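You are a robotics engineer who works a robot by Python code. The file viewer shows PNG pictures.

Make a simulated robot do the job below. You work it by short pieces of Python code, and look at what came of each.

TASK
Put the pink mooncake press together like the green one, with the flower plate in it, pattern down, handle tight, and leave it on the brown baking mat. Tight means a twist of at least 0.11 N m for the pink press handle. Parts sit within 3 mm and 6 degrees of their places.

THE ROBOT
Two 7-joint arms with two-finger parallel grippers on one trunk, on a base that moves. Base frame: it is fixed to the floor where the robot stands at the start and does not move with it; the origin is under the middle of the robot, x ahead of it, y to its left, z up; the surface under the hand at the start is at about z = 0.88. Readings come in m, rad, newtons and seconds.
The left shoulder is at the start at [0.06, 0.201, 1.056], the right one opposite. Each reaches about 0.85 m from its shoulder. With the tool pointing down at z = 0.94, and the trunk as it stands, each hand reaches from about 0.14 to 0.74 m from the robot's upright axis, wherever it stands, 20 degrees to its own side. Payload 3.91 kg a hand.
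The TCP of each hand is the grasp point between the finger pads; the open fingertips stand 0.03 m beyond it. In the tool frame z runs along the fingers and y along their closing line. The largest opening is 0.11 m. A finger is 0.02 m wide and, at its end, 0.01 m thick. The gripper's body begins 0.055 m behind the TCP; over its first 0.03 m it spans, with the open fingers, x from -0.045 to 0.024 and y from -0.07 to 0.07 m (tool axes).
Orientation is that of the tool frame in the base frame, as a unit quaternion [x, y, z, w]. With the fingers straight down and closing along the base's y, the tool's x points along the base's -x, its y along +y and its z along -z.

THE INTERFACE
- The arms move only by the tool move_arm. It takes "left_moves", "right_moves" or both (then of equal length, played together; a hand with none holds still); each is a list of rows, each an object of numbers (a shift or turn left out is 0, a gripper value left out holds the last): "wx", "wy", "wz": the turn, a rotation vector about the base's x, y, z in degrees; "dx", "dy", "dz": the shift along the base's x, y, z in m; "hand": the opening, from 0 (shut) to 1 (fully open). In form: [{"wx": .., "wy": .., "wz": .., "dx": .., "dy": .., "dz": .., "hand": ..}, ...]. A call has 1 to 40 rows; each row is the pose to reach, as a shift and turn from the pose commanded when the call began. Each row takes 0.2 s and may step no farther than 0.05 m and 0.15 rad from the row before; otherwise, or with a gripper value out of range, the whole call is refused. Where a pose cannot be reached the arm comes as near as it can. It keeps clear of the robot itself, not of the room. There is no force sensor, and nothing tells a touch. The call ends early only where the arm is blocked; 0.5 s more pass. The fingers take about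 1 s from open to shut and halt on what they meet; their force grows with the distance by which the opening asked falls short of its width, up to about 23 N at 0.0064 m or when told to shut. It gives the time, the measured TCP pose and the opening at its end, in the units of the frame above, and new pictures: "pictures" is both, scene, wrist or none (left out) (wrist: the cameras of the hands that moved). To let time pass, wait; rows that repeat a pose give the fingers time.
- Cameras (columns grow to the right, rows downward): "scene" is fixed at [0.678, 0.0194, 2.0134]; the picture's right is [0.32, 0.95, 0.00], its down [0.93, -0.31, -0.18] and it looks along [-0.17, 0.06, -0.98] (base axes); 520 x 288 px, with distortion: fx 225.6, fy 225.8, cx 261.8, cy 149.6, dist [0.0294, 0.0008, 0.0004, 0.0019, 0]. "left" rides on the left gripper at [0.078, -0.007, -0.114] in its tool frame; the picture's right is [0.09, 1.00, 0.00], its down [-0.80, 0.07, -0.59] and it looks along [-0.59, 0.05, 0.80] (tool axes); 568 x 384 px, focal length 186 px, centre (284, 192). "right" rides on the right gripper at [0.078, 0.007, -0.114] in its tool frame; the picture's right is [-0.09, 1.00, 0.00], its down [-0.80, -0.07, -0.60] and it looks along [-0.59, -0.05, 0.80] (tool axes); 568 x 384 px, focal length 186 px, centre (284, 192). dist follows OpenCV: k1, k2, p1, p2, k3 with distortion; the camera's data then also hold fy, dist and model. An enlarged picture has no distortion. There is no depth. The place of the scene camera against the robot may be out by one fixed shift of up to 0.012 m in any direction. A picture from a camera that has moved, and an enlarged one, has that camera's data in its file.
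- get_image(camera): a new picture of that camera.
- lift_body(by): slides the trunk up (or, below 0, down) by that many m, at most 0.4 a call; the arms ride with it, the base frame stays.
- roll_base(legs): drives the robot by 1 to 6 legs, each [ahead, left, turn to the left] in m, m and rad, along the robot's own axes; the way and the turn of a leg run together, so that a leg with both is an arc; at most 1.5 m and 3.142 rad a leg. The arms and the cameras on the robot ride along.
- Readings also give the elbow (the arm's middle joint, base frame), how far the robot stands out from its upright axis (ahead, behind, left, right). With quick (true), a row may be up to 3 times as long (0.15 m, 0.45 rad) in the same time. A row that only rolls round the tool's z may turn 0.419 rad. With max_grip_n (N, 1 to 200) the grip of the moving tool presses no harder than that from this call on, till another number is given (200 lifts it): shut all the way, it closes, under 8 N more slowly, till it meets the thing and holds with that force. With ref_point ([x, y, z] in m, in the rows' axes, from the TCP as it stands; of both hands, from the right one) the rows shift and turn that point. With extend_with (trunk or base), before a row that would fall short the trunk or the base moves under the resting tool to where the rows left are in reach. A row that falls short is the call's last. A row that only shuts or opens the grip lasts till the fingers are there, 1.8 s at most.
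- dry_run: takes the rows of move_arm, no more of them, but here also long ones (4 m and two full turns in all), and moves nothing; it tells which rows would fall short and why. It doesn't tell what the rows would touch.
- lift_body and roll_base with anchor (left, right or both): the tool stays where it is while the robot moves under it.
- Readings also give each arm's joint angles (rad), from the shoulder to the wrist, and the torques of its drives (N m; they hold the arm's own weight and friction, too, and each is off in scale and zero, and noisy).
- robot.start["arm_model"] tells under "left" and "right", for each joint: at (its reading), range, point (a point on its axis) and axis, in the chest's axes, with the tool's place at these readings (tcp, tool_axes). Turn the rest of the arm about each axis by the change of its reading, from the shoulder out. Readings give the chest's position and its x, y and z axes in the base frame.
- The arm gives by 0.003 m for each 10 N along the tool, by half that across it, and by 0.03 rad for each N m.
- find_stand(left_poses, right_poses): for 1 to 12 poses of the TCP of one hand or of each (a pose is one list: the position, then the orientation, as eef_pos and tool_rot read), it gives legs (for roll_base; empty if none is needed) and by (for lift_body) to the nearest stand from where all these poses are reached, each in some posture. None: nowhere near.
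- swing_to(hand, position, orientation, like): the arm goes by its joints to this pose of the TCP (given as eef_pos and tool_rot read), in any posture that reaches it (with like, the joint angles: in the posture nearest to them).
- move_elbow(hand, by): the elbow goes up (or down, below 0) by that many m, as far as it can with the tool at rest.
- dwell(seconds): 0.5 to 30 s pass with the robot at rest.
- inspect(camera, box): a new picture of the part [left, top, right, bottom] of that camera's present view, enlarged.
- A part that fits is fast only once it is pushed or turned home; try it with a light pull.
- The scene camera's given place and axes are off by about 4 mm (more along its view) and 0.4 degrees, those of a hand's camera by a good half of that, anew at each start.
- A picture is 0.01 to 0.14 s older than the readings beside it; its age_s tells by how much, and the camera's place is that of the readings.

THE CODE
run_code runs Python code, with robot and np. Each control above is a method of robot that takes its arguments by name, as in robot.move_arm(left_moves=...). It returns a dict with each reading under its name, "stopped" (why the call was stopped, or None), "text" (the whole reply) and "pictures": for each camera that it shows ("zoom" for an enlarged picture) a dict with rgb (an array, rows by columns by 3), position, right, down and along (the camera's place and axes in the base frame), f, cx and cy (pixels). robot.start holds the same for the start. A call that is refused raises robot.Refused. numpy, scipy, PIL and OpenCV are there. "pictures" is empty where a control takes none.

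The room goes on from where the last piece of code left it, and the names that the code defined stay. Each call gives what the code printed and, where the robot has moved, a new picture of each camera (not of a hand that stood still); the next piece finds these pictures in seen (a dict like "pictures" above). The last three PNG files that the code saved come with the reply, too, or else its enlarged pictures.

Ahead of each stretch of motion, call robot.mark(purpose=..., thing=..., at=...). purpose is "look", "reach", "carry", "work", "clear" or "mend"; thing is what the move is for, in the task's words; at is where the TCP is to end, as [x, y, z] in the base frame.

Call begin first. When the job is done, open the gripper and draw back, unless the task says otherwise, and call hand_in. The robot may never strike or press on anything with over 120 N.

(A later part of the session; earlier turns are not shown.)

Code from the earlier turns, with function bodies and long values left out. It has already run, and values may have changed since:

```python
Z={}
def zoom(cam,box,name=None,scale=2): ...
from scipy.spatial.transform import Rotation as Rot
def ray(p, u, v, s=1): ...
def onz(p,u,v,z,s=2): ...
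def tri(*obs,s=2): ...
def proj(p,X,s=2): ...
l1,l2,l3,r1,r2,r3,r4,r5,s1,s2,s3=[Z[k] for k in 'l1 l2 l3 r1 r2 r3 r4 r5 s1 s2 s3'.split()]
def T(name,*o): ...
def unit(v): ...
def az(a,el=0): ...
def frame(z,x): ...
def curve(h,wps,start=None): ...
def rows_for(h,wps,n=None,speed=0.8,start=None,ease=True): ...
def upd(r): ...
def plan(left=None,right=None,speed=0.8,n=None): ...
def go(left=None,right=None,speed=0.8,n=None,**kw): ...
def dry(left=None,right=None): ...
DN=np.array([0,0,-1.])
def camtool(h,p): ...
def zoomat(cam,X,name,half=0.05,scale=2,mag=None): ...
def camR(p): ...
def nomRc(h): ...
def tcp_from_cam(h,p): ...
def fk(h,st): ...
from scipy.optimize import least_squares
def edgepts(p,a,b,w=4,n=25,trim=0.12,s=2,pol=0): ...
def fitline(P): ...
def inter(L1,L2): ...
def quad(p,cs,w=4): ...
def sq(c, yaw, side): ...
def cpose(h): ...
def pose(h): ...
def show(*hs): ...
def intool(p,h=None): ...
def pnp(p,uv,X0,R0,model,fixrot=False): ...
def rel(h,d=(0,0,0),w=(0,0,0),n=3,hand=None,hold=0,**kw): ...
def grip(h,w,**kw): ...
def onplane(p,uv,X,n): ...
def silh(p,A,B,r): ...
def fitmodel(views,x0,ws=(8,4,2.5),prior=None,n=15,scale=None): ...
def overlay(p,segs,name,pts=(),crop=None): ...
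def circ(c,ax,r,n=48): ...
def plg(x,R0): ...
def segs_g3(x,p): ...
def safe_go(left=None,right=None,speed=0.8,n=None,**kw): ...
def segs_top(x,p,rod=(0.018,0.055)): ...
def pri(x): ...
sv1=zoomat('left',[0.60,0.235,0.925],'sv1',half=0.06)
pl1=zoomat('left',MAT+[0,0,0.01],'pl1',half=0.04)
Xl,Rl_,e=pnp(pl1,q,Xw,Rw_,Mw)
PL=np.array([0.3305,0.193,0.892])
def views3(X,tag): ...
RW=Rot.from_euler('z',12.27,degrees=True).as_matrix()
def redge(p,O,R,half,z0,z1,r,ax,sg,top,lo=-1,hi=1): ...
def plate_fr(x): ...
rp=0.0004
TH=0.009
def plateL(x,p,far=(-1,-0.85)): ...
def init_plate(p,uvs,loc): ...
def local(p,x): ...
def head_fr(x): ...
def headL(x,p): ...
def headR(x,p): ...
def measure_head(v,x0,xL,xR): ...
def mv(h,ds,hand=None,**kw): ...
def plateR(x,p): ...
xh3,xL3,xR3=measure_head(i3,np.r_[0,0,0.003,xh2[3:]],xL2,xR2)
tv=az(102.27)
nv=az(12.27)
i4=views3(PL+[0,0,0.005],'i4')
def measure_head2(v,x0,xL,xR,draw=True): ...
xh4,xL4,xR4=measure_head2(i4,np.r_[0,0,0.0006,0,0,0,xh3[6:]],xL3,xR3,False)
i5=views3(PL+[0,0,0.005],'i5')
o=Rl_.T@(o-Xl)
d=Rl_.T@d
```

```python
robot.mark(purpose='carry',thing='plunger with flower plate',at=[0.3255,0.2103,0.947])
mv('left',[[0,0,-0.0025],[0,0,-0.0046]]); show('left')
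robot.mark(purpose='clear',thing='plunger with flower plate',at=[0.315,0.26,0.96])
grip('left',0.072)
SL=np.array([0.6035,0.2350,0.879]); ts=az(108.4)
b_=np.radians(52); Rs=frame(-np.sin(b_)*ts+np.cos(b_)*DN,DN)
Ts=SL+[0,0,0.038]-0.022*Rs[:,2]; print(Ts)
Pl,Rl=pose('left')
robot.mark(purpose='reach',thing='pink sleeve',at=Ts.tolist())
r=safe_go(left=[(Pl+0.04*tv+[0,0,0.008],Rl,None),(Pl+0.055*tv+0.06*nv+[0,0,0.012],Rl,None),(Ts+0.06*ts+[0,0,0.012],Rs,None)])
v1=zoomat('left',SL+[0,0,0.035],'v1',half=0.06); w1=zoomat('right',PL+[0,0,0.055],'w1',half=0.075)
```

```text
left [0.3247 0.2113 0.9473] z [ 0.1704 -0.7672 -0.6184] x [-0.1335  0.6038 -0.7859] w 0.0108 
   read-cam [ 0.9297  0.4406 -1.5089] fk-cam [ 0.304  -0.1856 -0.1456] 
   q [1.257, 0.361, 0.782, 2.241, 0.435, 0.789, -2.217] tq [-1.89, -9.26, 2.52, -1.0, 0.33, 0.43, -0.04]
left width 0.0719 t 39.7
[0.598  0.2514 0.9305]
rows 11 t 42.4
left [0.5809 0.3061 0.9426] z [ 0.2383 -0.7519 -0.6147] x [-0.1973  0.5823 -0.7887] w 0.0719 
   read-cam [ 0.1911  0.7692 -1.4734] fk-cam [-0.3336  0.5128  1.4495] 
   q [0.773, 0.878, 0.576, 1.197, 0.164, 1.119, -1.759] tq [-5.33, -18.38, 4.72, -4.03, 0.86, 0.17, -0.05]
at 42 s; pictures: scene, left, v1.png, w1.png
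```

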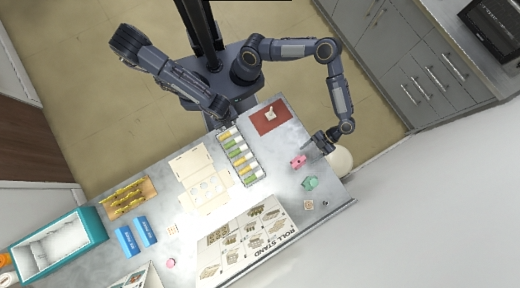

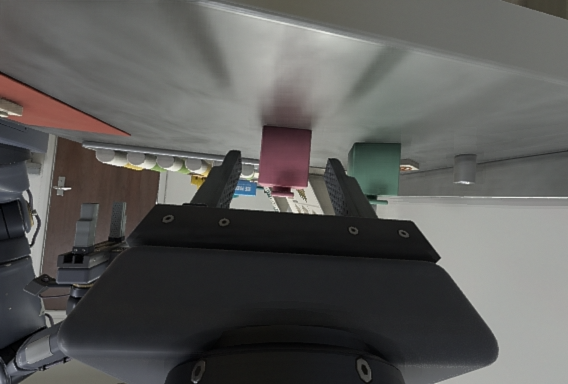

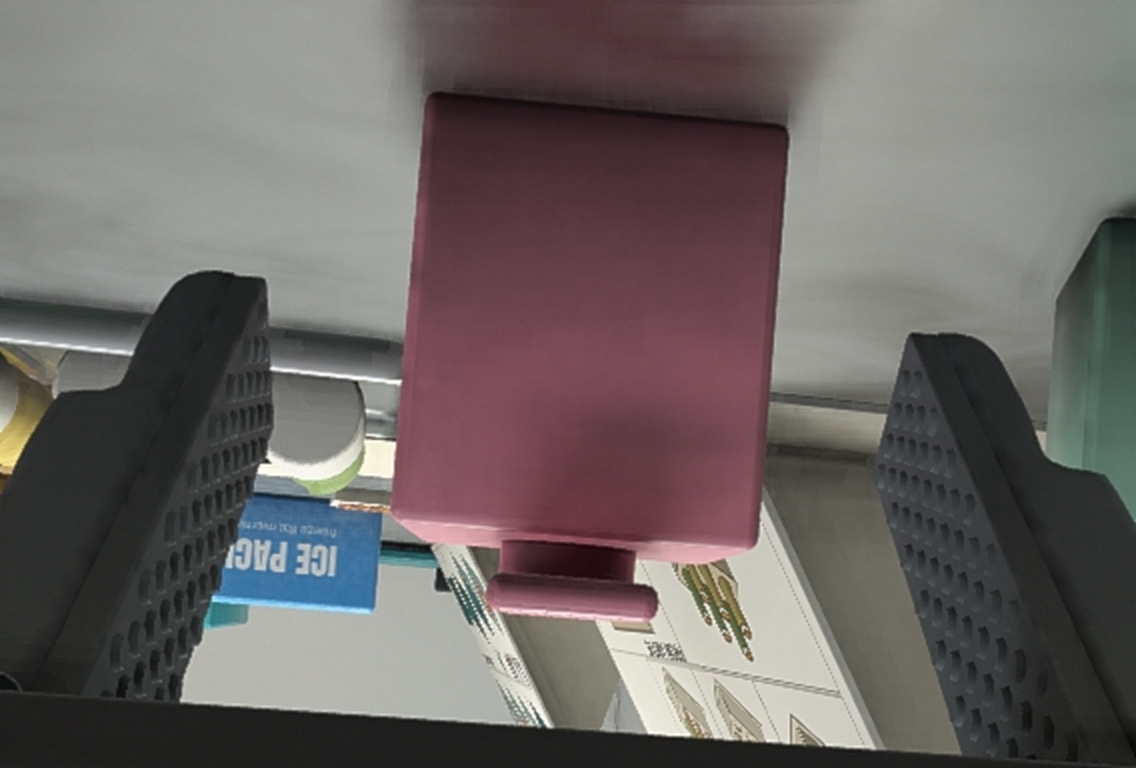

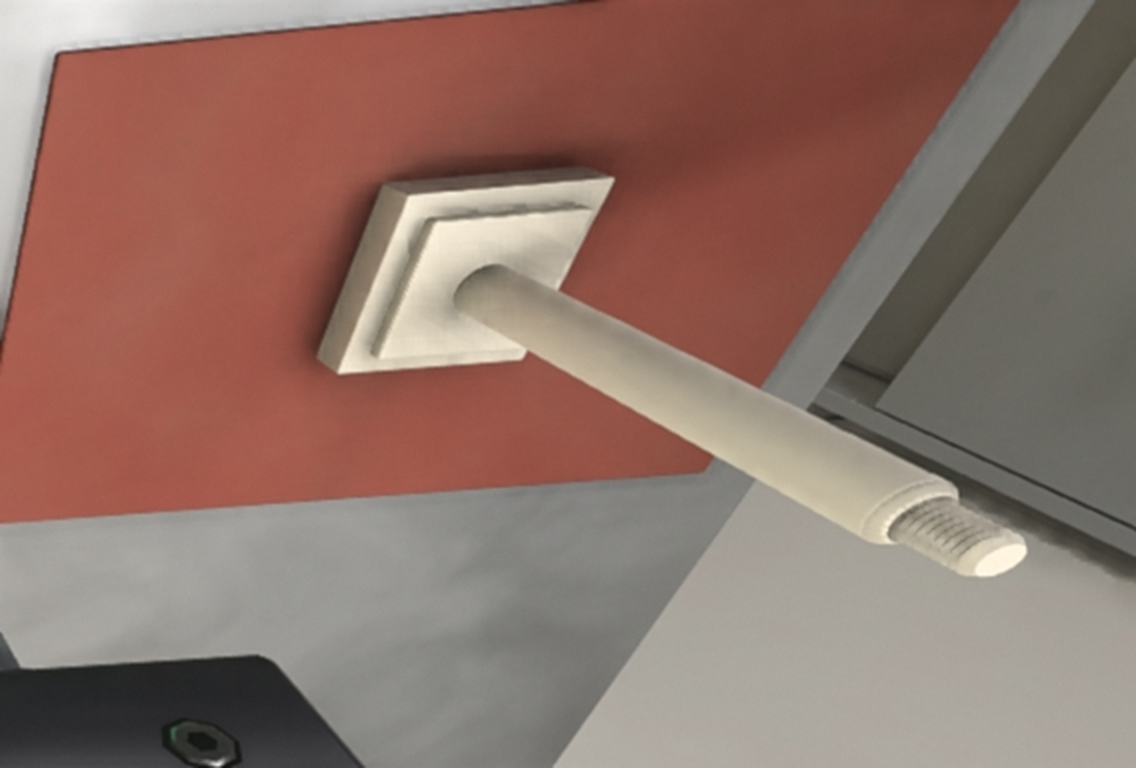

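```python
def vedge(p,O,R,half,z0,z1,r,sx,sy):
    h=np.broadcast_to(half,2); A=O+R@np.array([sx*(h[0]-r),sy*(h[1]-r),z0]); B=O+R@np.array([sx*(h[0]-r),sy*(h[1]-r),z1])
    cam=R.T@(p['position']-O); s=silh(p,A,B,r)
    return max(s,key=lambda g:abs(np.cross(R.T@(g[0]-O)-cam,-cam)[2])/np.linalg.norm((R.T@(g[0]-O)-cam)[:2]))
rs=0.0012
def SLE(p,O,R,D):
    S_,Hb,Wf,Lf,F0,F1=D
    B=lambda *a:redge(p,O,R,S_/2,0,Hb,rs,*a); F=lambda *a:redge(p,O,R,(Wf/2,Lf/2),F0,F1,rs,*a); V=lambda sx,sy,z0=0.003,z1=None:vedge(p,O,R,S_/2,z0,z1 or Hb-0.003,rs,sx,sy)
    return B,F,V
def sl_l2(p,O,R,D):
    B,F,V=SLE(p,O,R,D); return [B(0,-1,False),V(-1,-1),B(1,1,False,-1,0.6),B(1,-1,True,-1,-0.3),B(0,1,True,-1,0.9),F(1,1,True),F(1,-1,True),F(0,1,True,-1,-0.65),F(0,1,True,0.7,1),F(0,-1,False,-1,-0.7),F(0,-1,False,0.75,1)]
def sl_s2(p,O,R,D):
    B,F,V=SLE(p,O,R,D); return [B(0,-1,True),B(0,1,False,-1,0.5),B(1,-1,False,-1,-0.5),B(1,-1,False,0.5,1),F(1,1,True),F(1,-1,True),F(0,-1,True,0.65,1),F(0,1,False,0.6,1),B(1,1,True,-1,-0.5),B(1,1,True,0.4,1)]
def sl_v1(p,O,R,D):
    B,F,V=SLE(p,O,R,D); return [B(1,1,False),V(-1,1),V(1,1),F(1,-1,True)]
def sl_sv1(p,O,R,D):
    B,F,V=SLE(p,O,R,D); return [B(0,-1,False,0,1),V(-1,1),B(1,1,True,-1,-0.2),F(1,1,True),F(1,-1,True),F(0,1,True,0.7,1),F(0,1,True,-1,-0.65),B(0,1,True),F(0,-1,False,0.65,1),F(0,-1,False,-1,-0.7)]
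VV=[(l2,sl_l2),(s2,sl_s2),(v1,sl_v1),(sv1,sl_sv1)]
D0=np.array([0.051,0.060,0.022,0.081,0.068,0.072]); Rsl=Rot.from_euler('z',18.4,degrees=True).as_matrix()
def init_t(p,uvs,loc,O=SL,R=Rsl):
    s=least_squares(lambda x:np.r_[(proj(p,O+x+np.array(loc)@R.T)-np.array(uvs)).ravel(),x*200],np.zeros(3)); print('init',s.x,np.abs(s.fun).max()); return s.x
h=0.025
t0=[init_t(l2,[(350,155),(662,88),(532,519),(320,366)],[(-h,-h,0),(-h,h,0),(0,0,.072),(-h,-h,.06)]),
    init_t(s2,[(675,378),(769,339),(581,420)],[(0,0,.072),(.0105,.04,.072),(-.0105,-.04,.072)]),
    init_t(v1,[(427,92),(790,127),(392,515),(757,549)],[(-h,h,0),(h,h,0),(-h,h,.06),(h,h,.06)]),
    init_t(sv1,[(775,352),(319,290),(790,58),(906,672)],[(0,0,.072),(-h,h,0),(.0105,.04,.072),(.0105,-.04,.072)])]
mk=lambda i,fn:(lambda x,p:fn(p,SL+x[7+3*i:10+3*i],Rot.from_euler('z',x[6]).as_matrix()@Rsl,x[:6]))
views=[(p,mk(i,fn)) for i,(p,fn) in enumerate(VV)]
xs=fitmodel(views,np.r_[D0,0,np.ravel(t0)],ws=(10,6,3,2.5),prior=lambda x:np.r_[x[7:]/0.001,x[12]/0.0003])
print('dims',xs[:6]*1000,'yaw',18.4+np.degrees(xs[6]),'\n',xs[7:].reshape(-1,3)*1000)
for i in (0,2,3): overlay(views[i][0],views[i][1](xs,views[i][0]),'ov%d'%i)
```

```text
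init [ 0.0031 -0.0001 -0.0036] 4.047533437449488
init [-0.0048 -0.0031 -0.0049] 1.6488884539433002
init [ 0.0023 -0.0009  0.    ] 4.89191221811484
init [ 0.0044  0.0042 -0.0016] 3.9433138180370406
fit rms px 0.79
dims [51.1761 60.5483 22.4315 80.8418 67.6182 71.4234] yaw 18.81985536920772 
 [[ 4.0507 -0.4076 -5.211 ]
 [-5.069  -4.1227  0.0393]
 [ 2.2933 -0.7949 -0.0659]
 [ 3.1586  3.6745  0.1557]]
at 42 s; pictures: ov0.png, ov2.png, ov3.png
```

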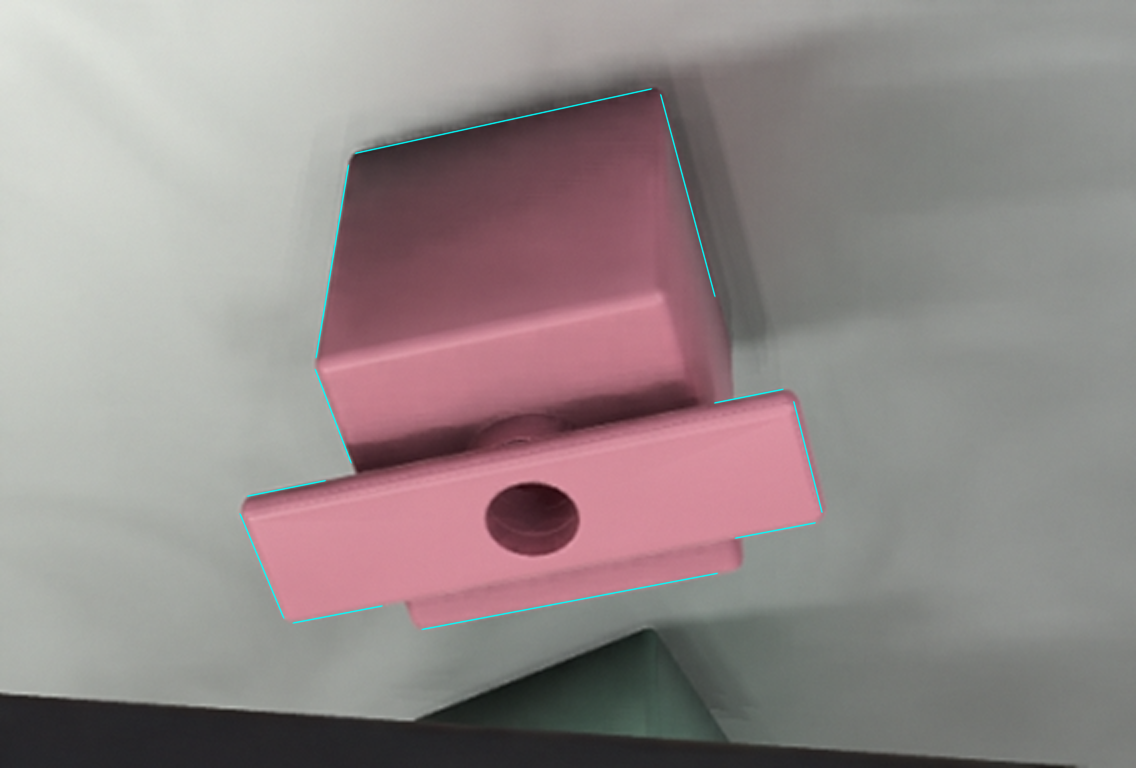

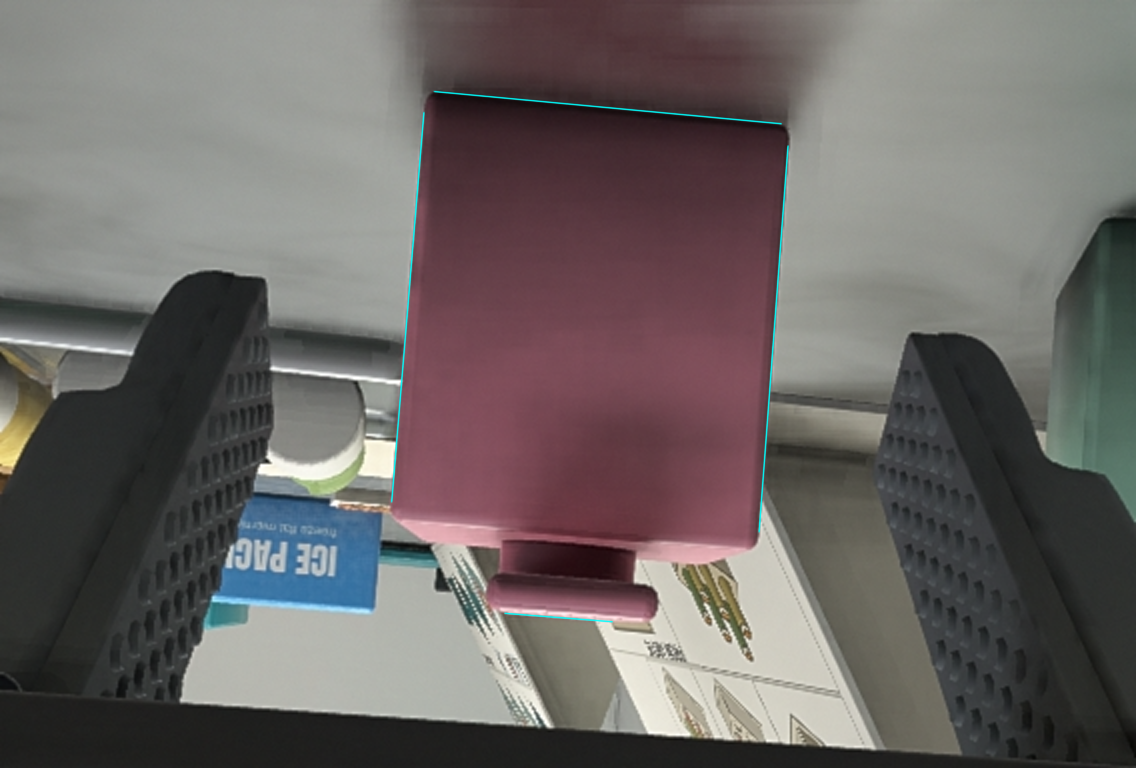

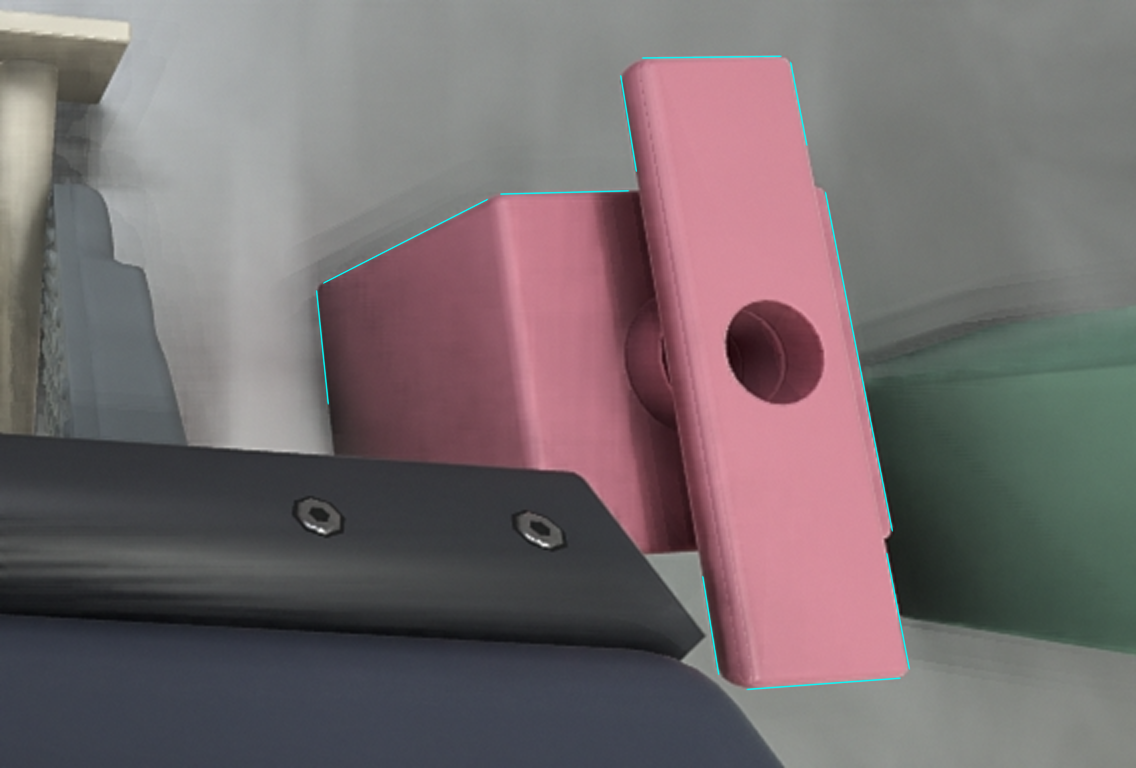

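```python
DS=xs[:6].copy(); SL1=SL+xs[13:16]; ts=az(108.8); Rsl1=Rot.from_euler('z',18.8,degrees=True).as_matrix()
Rs=frame(-np.sin(b_)*ts+np.cos(b_)*DN,DN); Ts=SL1+[0,0,0.037]-0.019*Rs[:,2]
r=safe_go(left=[(Ts,Rs,None)],n=6)
v2=zoomat('left',SL1+[0,0,0.035],'v2',half=0.055)
xv=fitmodel([(v2,lambda x,p:sl_v1(p,SL1+x,Rsl1,DS)[:3]+[SLE(p,SL1+x,Rsl1,DS)[1](1,1,True)])],np.zeros(3),ws=(20,10,5,3),prior=lambda x:x/0.001)
Pl,Rl=pose('left'); gi=Rl.T@(SL1+xv+[0,0,0.037]-Pl); print(xv,gi)
if abs(gi[1])<0.004:
    grip('left',0); v3=zoomat('left',SL1+[0,0,0.035],'v3',half=0.055); show('left')
```

```text
rows 6 t 44.6
left [0.6022 0.2501 0.9279] z [ 0.2589 -0.746  -0.6136] x [-0.1991  0.5804 -0.7896] w 0.0719 
   read-cam [-0.8611  0.2252 -1.3527] fk-cam [-1.7549 -0.6162  1.1282] 
   q [0.682, 0.916, 0.572, 1.255, 0.162, 0.963, -1.712] tq [-5.99, -18.6, 4.92, -3.63, 0.7, 0.24, 0.02]
fit rms px 0.96
[0.0013 0.001  0.0007] [-0.0008 -0.0002  0.0192]
left width 0.0506 t 45.9
left [0.6005 0.2495 0.9274] z [ 0.2618 -0.7468 -0.6114] x [-0.197   0.5788 -0.7913] w 0.0506 
   read-cam [ 0.5802  0.4864 -0.6515] fk-cam [-0.6058  0.7464  1.4989] 
   q [0.688, 0.915, 0.576, 1.26, 0.164, 0.958, -1.717] tq [-5.38, -18.04, 4.87, -3.37, 0.68, 0.13, -0.05]
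at 46 s; pictures: scene, left, v2.png, v3.png
```

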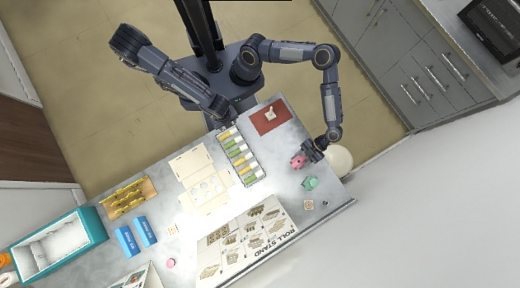

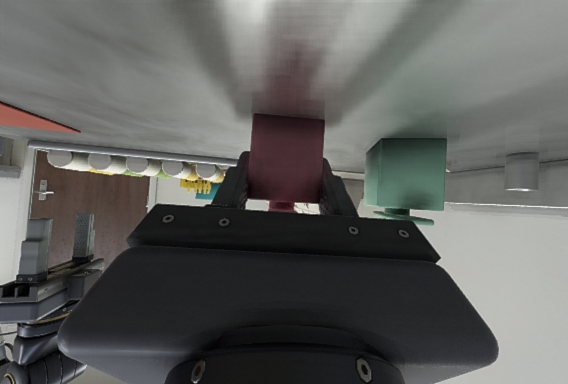

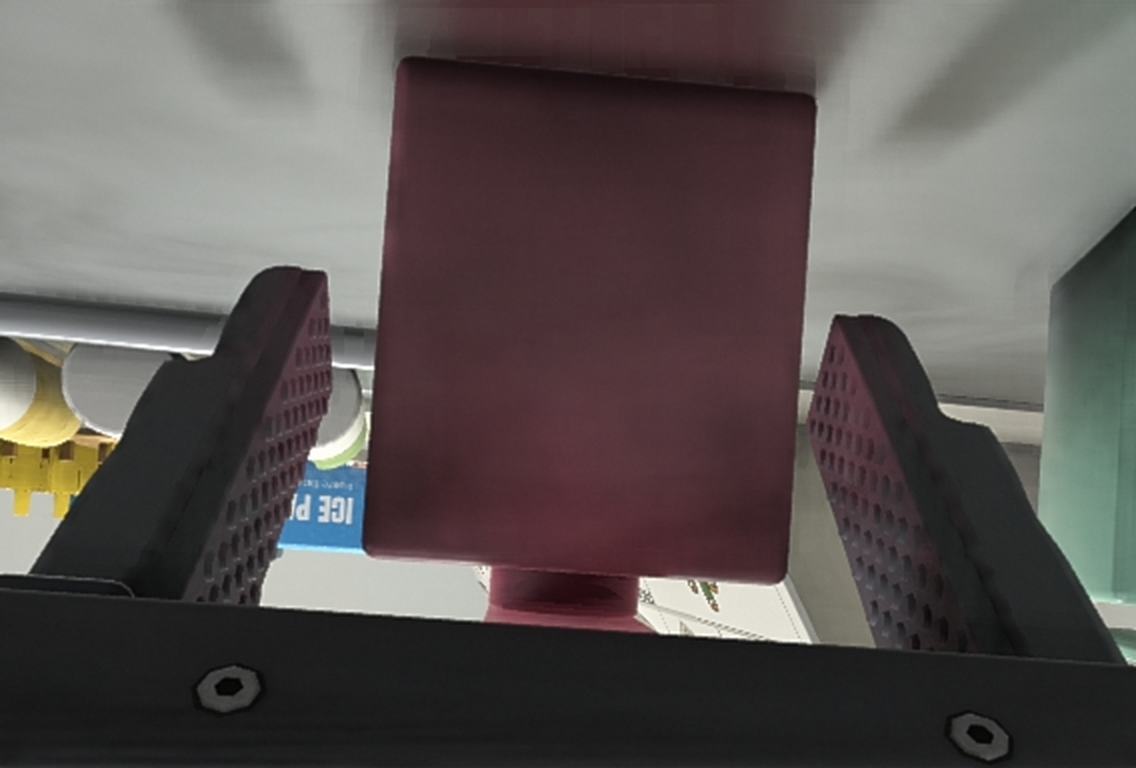

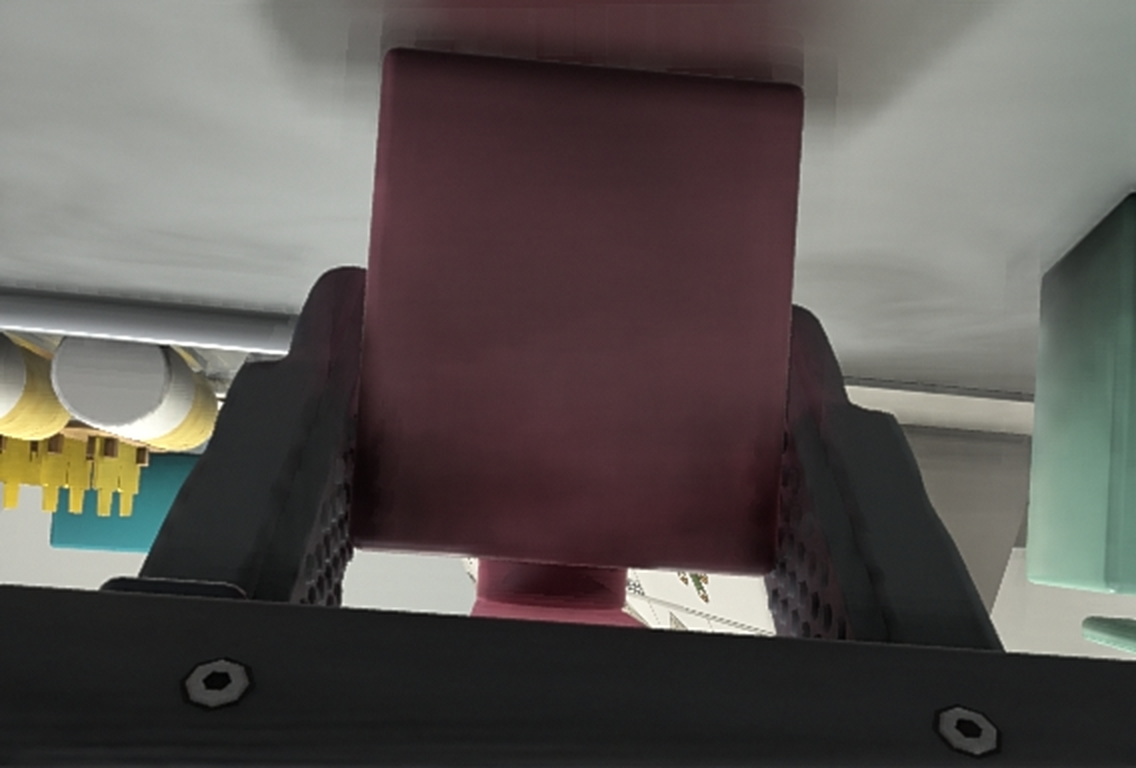

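```python
tb=zoomat('left',[0.825,0.295,0.90],'tb',half=0.03); gr=zoomat('left',[0.715,0.248,0.92],'gr',half=0.06)
xv=fitmodel([(v3,lambda x,p:[SLE(p,SL1+x,Rsl1,DS)[0](1,1,False),SLE(p,SL1+x,Rsl1,DS)[2](-1,1,0.003,0.025),SLE(p,SL1+x,Rsl1,DS)[2](1,1,0.003,0.025),SLE(p,SL1+x,Rsl1,DS)[0](1,1,True,-1,-0.45),SLE(p,SL1+x,Rsl1,DS)[0](1,1,True,0.45,1)])],np.zeros(3),ws=(20,10,5,3),prior=lambda x:x/0.001)
Pl,Rl=pose('left'); Os=Rl.T@(SL1+xv-Pl); Rst=Rl.T@Rsl1; print('sleeve in tool',Os)
xw=init_plate(w1,[(317,357),(339,375),(408,195),(614,178),(385,183)],[(.022,-.022,-TH),(.022,-.022,0),(-.022,-.022,0),(-.022,.022,0),(-.022,-.022,-TH)])
wL=local(w1,xw)
for n_,uv in [('tip',(1001,557)),('shoulder',(918,514))]:
    o,d=ray(wL,*uv,2); k=-(o[:2]@d[:2])/(d[:2]@d[:2]); print(n_,(o+k*d)*1000)
PL2=PL+RW@np.array([-0.001,0.0005,0]); RWg=Rot.from_euler('z',12.2,degrees=True).as_matrix()
Rg=RWg@Rst.T; M0=np.array([PL2[0],PL2[1],0.882]); Tg=M0-Rg@Os; print(Tg,Rg[:,2])
robot.mark(purpose='carry',thing='pink sleeve',at=Tg.tolist())
r=safe_go(left=[(Pl+[-0.003,0,0.05],Rl,None),(Tg+0.12*nv+[0,0,0.14],Rg,None),(Tg+0.008*nv+[0,0,0.146],Rg,None),(Tg+[0,0,0.125],Rg,None),(Tg+[0,0,0.080],Rg,None)],speed=0.6)
j1=zoomat('left',M0+[0,0,0.07],'j1',half=0.085); j2=zoomat('right',M0+[0,0,0.07],'j2',half=0.085)
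```

```text
fit rms px 1.61
sleeve in tool [ 0.0287 -0.0004  0.0429]
init [0.0005 0.0021 0.    ] 1.9670260735473448
tip [ -0.3397   0.1783 112.2775]
shoulder [ -0.307    0.1612 100.4659]
[0.3261 0.2093 0.931 ] [ 0.1742 -0.7719 -0.6114]
rows 18 t 49.8
left [0.3271 0.2091 1.0129] z [ 0.1705 -0.7733 -0.6107] x [-0.1321  0.5963 -0.7918] w 0.0506 
   read-cam [-0.2712  0.9529 -1.7362] fk-cam [-2.7788  0.1297 -1.0356] 
   q [1.143, 0.101, 0.672, 2.199, 0.59, 1.042, -2.213] tq [-2.47, -9.08, 2.03, -3.56, 0.6, 0.6, 0.01]
at 50 s; pictures: scene, left, gr.png, j1.png, j2.png
```

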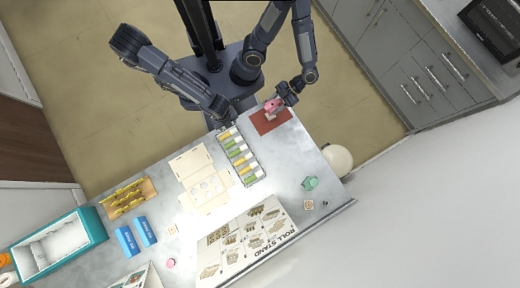

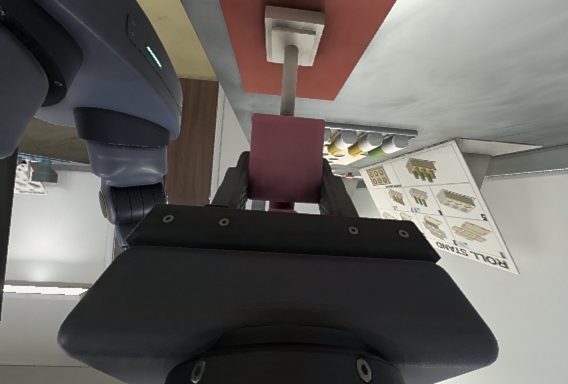

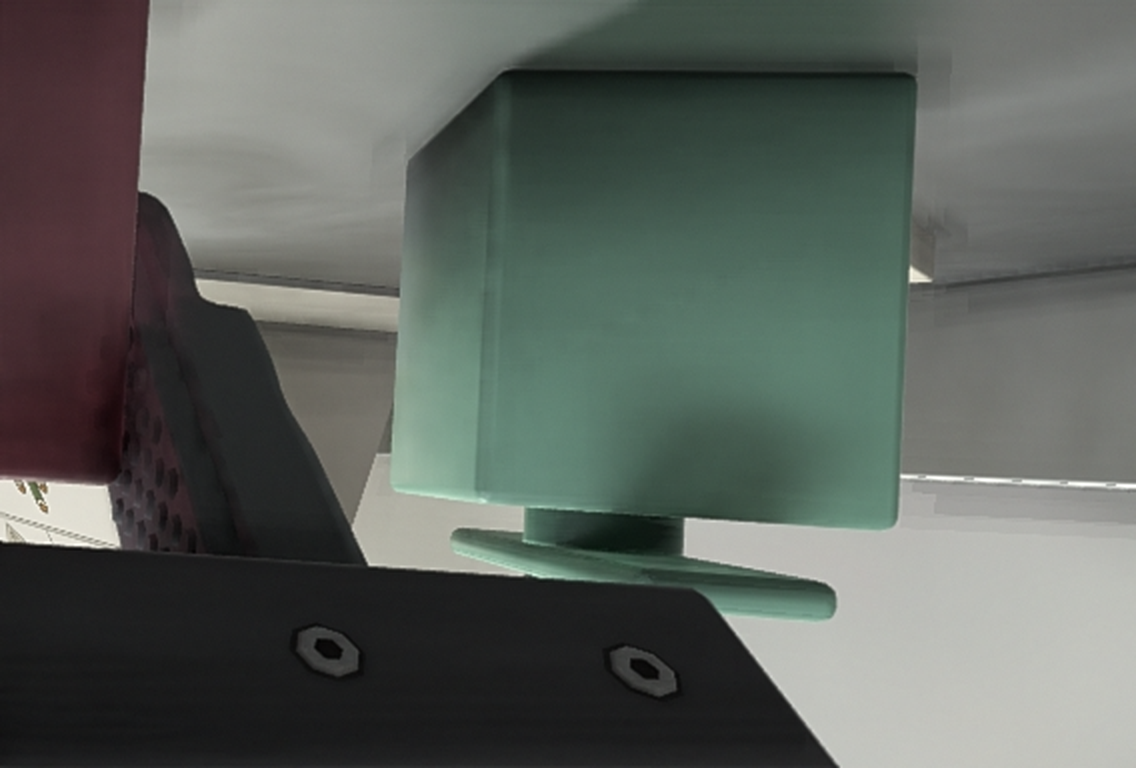

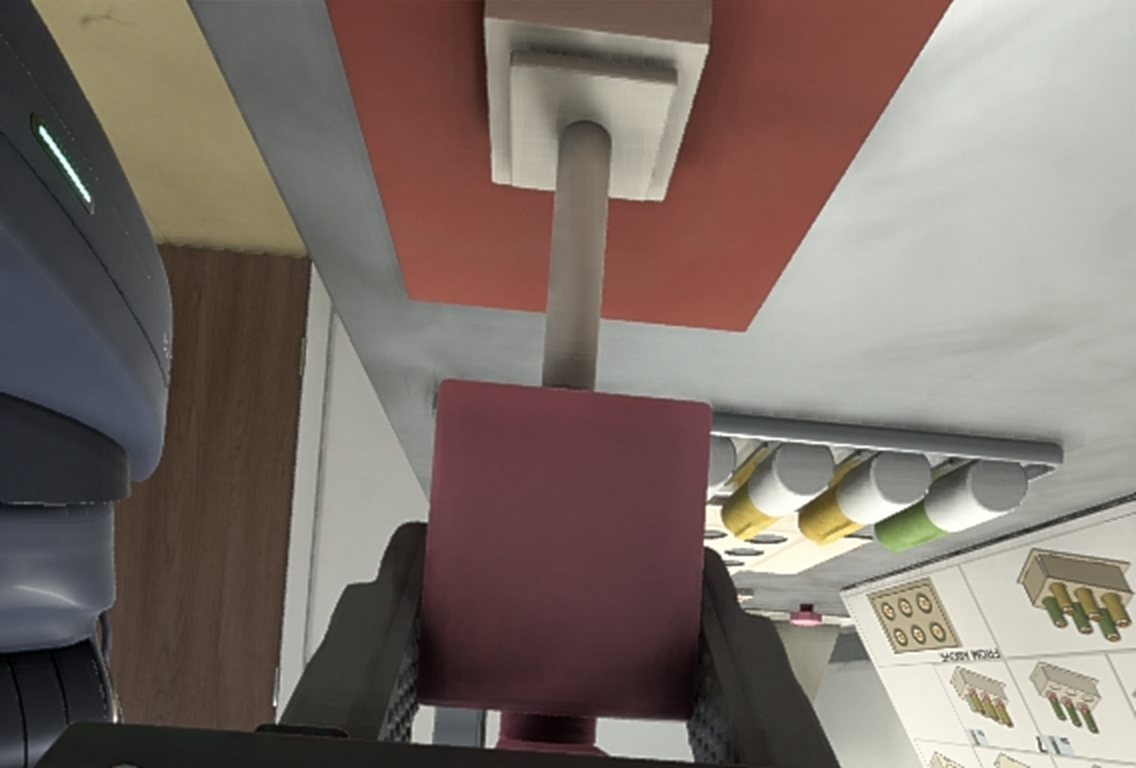

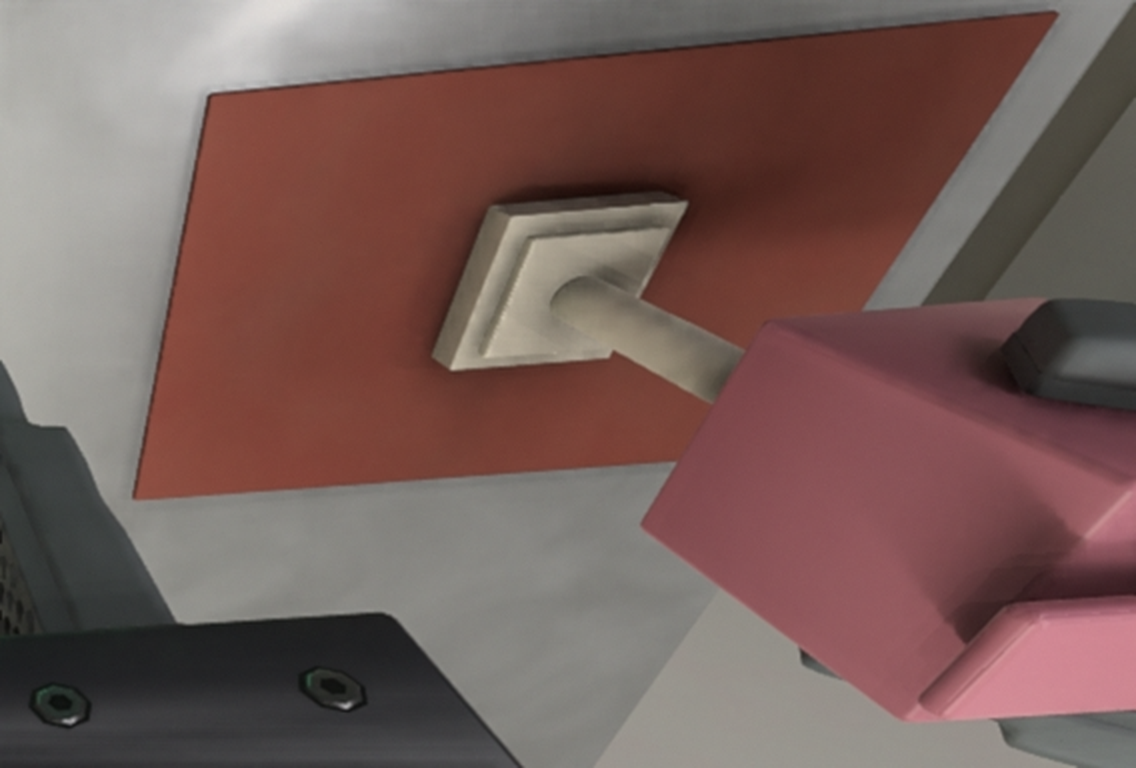

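```python
def plateL2(x,p):
    O,R=plate_fr(x); E=lambda *a:redge(p,O,R,0.022,-TH,0,rp,*a); Eh=lambda *a:redge(p,O,R,0.01686,0.0008,0.00455,0.0006,*a)
    return [E(1,1,False),E(0,1,True),E(0,-1,True),E(1,-1,True,-1,-0.45),E(1,-1,True,0.45,1)]
def plateR2(x,p):
    O,R=plate_fr(x); E=lambda *a:redge(p,O,R,0.022,-TH,0,rp,*a)
    return [E(1,-1,False),E(0,-1,False),E(0,1,True),E(1,1,True,-1,0.0)]
def slL(x,p):
    O,R=head_fr(x); B,F,V=SLE(p,O,R,DS); return [B(1,1,False),V(-1,1,0.003,0.024),V(1,1,0.003,0.024),B(1,1,True,-1,-0.45),B(1,1,True,0.45,1)]
def slR(x,p):
    O,R=head_fr(x); B,F,V=SLE(p,O,R,DS); return [B(1,-1,False),B(0,-1,False,-1,0.3),V(1,-1)]
def measure_sleeve(zs,xL,xR,tag,x0=None):
    pa=zoomat('left',PL,tag+'pl',half=0.04); pb=zoomat('right',PL,tag+'pr',half=0.035)
    sa=zoomat('left',PL+0.025*tv+[0,0,zs+0.022],tag+'sl',half=0.048); sb=zoomat('right',PL-0.015*tv+[0,0,zs+0.02],tag+'sr',half=0.045)
    xL=fitmodel([(pa,plateL2)],xL,ws=(24,12,5,2.5)); xR=fitmodel([(pb,plateR2)],xR,ws=(20,10,4,2.5)); print('plate',xL*1000,xR*1000)
    aL,bL=local(sa,xL),local(sb,xR)
    x=fitmodel([(aL,slL),(bL,slR)],np.r_[0,0,zs,0,0,0] if x0 is None else x0,ws=(30,16,8,4,2.5),prior=lambda x:x[3:]/0.003); print('sleeve pos mm',x[:3]*1000,'rot',np.degrees(x[3:]))
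    overlay(pa,plateL2(xL,pa),'ov0'); overlay(aL,slL(x,aL)+silh(aL,np.array([0,0,0.01]),np.array([0,0,0.07]),0.00597),'ov1'); overlay(bL,slR(x,bL)+silh(bL,np.array([0,0,0.01]),np.array([0,0,0.06]),0.00597),'ov2')
    return x,xL,xR
xL0=init_plate(j1,[(485,20),(708,44),(665,201),(492,182)],[(-.022,.022,0),(.022,.022,0),(.022,-.022,0),(-.022,-.022,0)])
xs1,xLa,xRa=measure_sleeve(0.07,xL0,xw,'j')
```

```text
init [-0.0008 -0.0016 -0.0008] 2.321539151960451
fit rms px 1.54
fit rms px 0.23
plate [-0.8799  0.9377  1.3059 -0.0127] [-0.8581 -0.7943  3.4618  0.8254]
fit rms px 2.95
sleeve pos mm [ 0.0399 -0.5376 72.6893] rot [-4.8281  0.4403 -1.3392]
at 50 s; pictures: ov0.png, ov1.png, ov2.png
```

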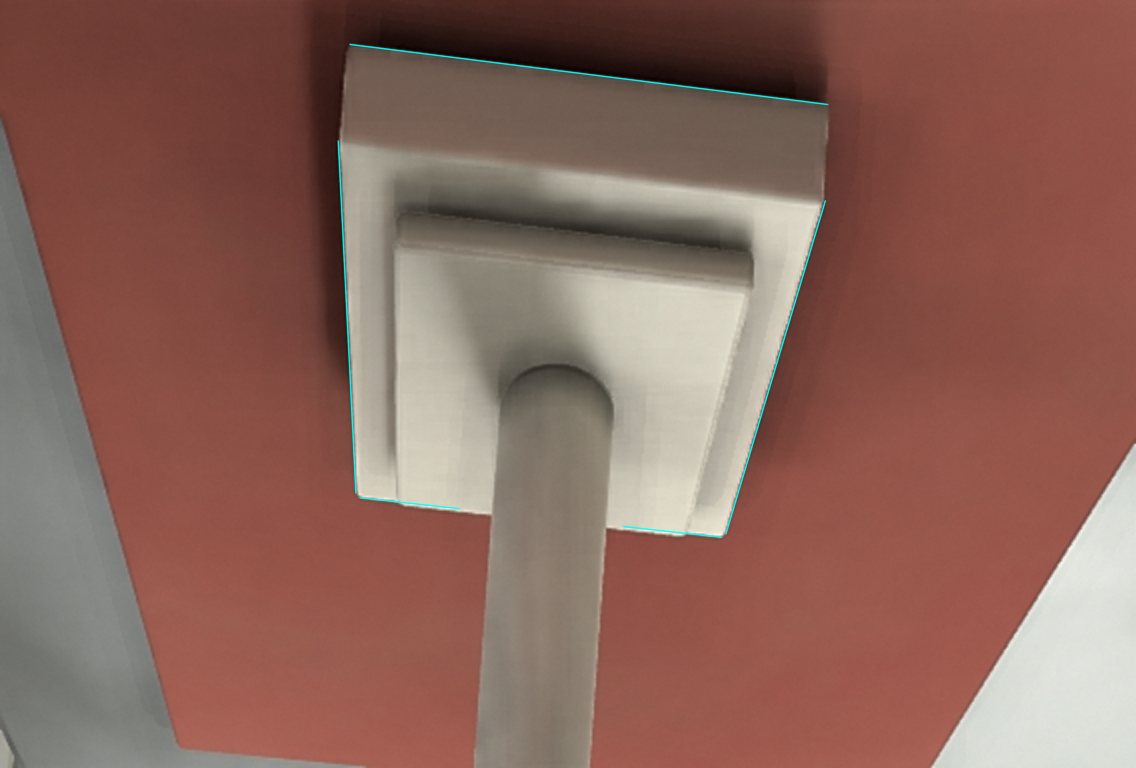

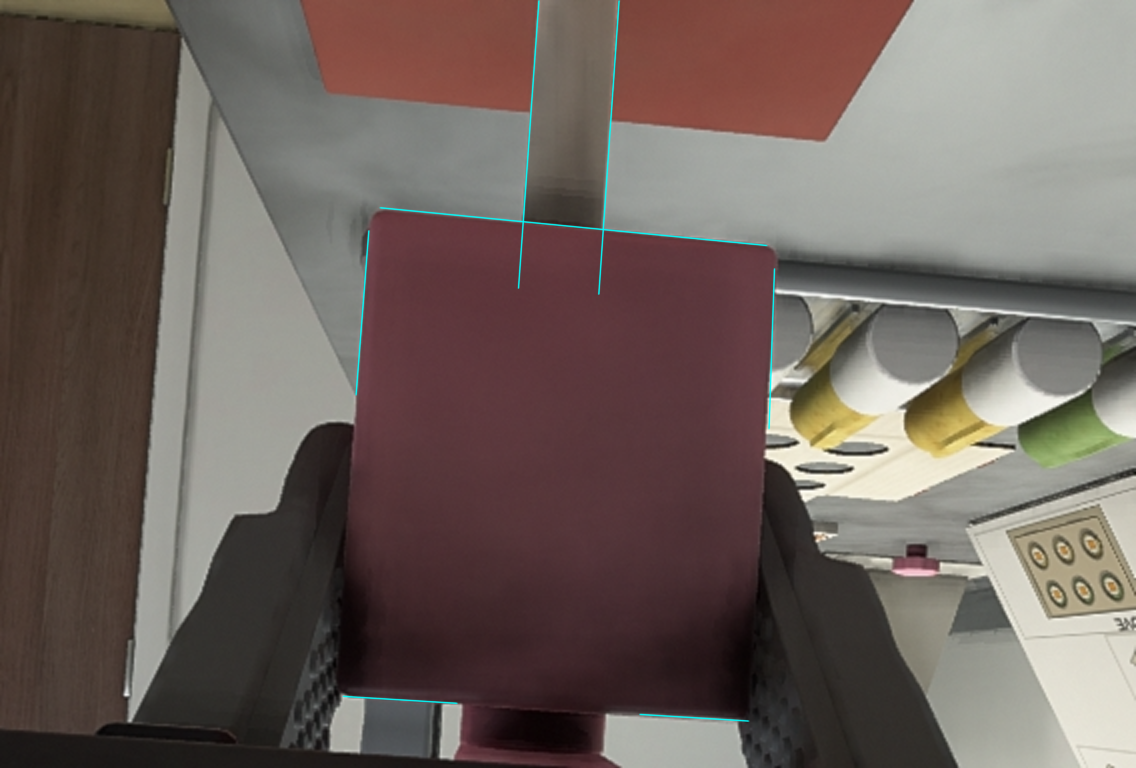

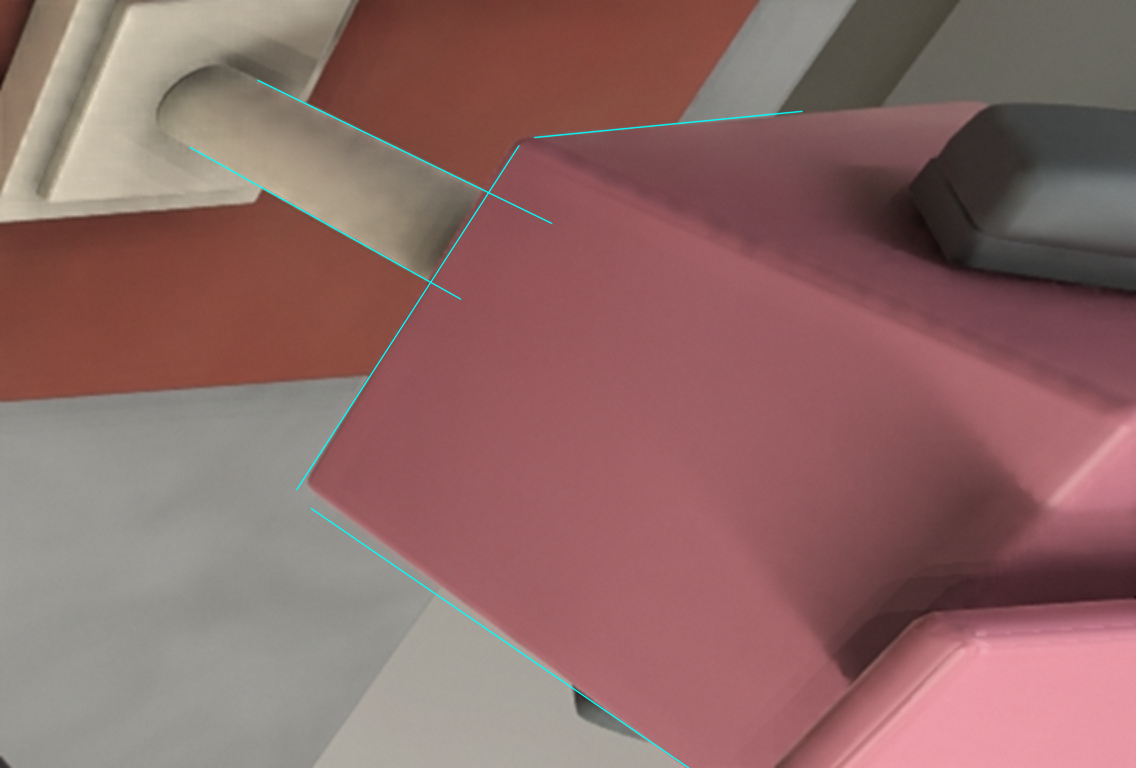

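```python
sa,sb=Z['jsl'],Z['jsr']
for xR_ in (xRa,xw):
    aL,bL=local(sa,xLa),local(sb,xR_)
    h=0.0253
    s=least_squares(lambda x:np.r_[(proj(aL,x+np.array([(-h,h,0),(h,h,0),(-h,h,.0605),(h,h,.0605)]))-np.array([(372,208),(778,247),(340,696),(750,720)])).ravel(),(proj(bL,x+np.array([(h,-h,0),(-h,-h,0)]))-np.array([(304,482),(522,138)])).ravel()],[0,0,0.07]); print(s.x*1000,s.fun.round(1))
    x=fitmodel([(aL,slL),(bL,slR)],np.r_[s.x,0,0,0],ws=(8,4,2.5),prior=lambda x:x[3:]/0.001); print('both',x[:3]*1000,np.degrees(x[3:]))
x1=fitmodel([(aL,slL)],np.r_[s.x,0,0,0],ws=(8,4,2.5),prior=lambda x:x[3:]/0.001); print('left only',x1[:3]*1000,np.degrees(x1[3:]))
overlay(aL,slL(x,aL),'ov1'); overlay(bL,slR(x,bL),'ov2')
js=zoomat('scene',PL+[0,0,0.005],'js',mag=8)
```

```text
[ 0.6773  3.0587 71.7729] [-3.1 -7.   5.7 -7.  -8.6  8.5  1.7 12.9 -3.6  4.8 -6.7 -4.5]
fit rms px 7.06
both [ 0.1668 -0.3414 72.4877] [-4.2357  0.0672 -1.1232]
[ 0.8245  3.398  71.9877] [-2.3 -6.4  7.6 -6.3 -7.9 10.5  3.5 15.  -2.4 -2.  -8.9 -5.9]
fit rms px 8.28
both [ 0.3612 -0.4534 72.9028] [-5.1688  0.2508 -0.4893]
fit rms px 0.94
left only [ 0.5976 -0.3984 70.6481] [-0.0119  0.1849  0.0067]
at 50 s; pictures: ov1.png, ov2.png, js.png
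```

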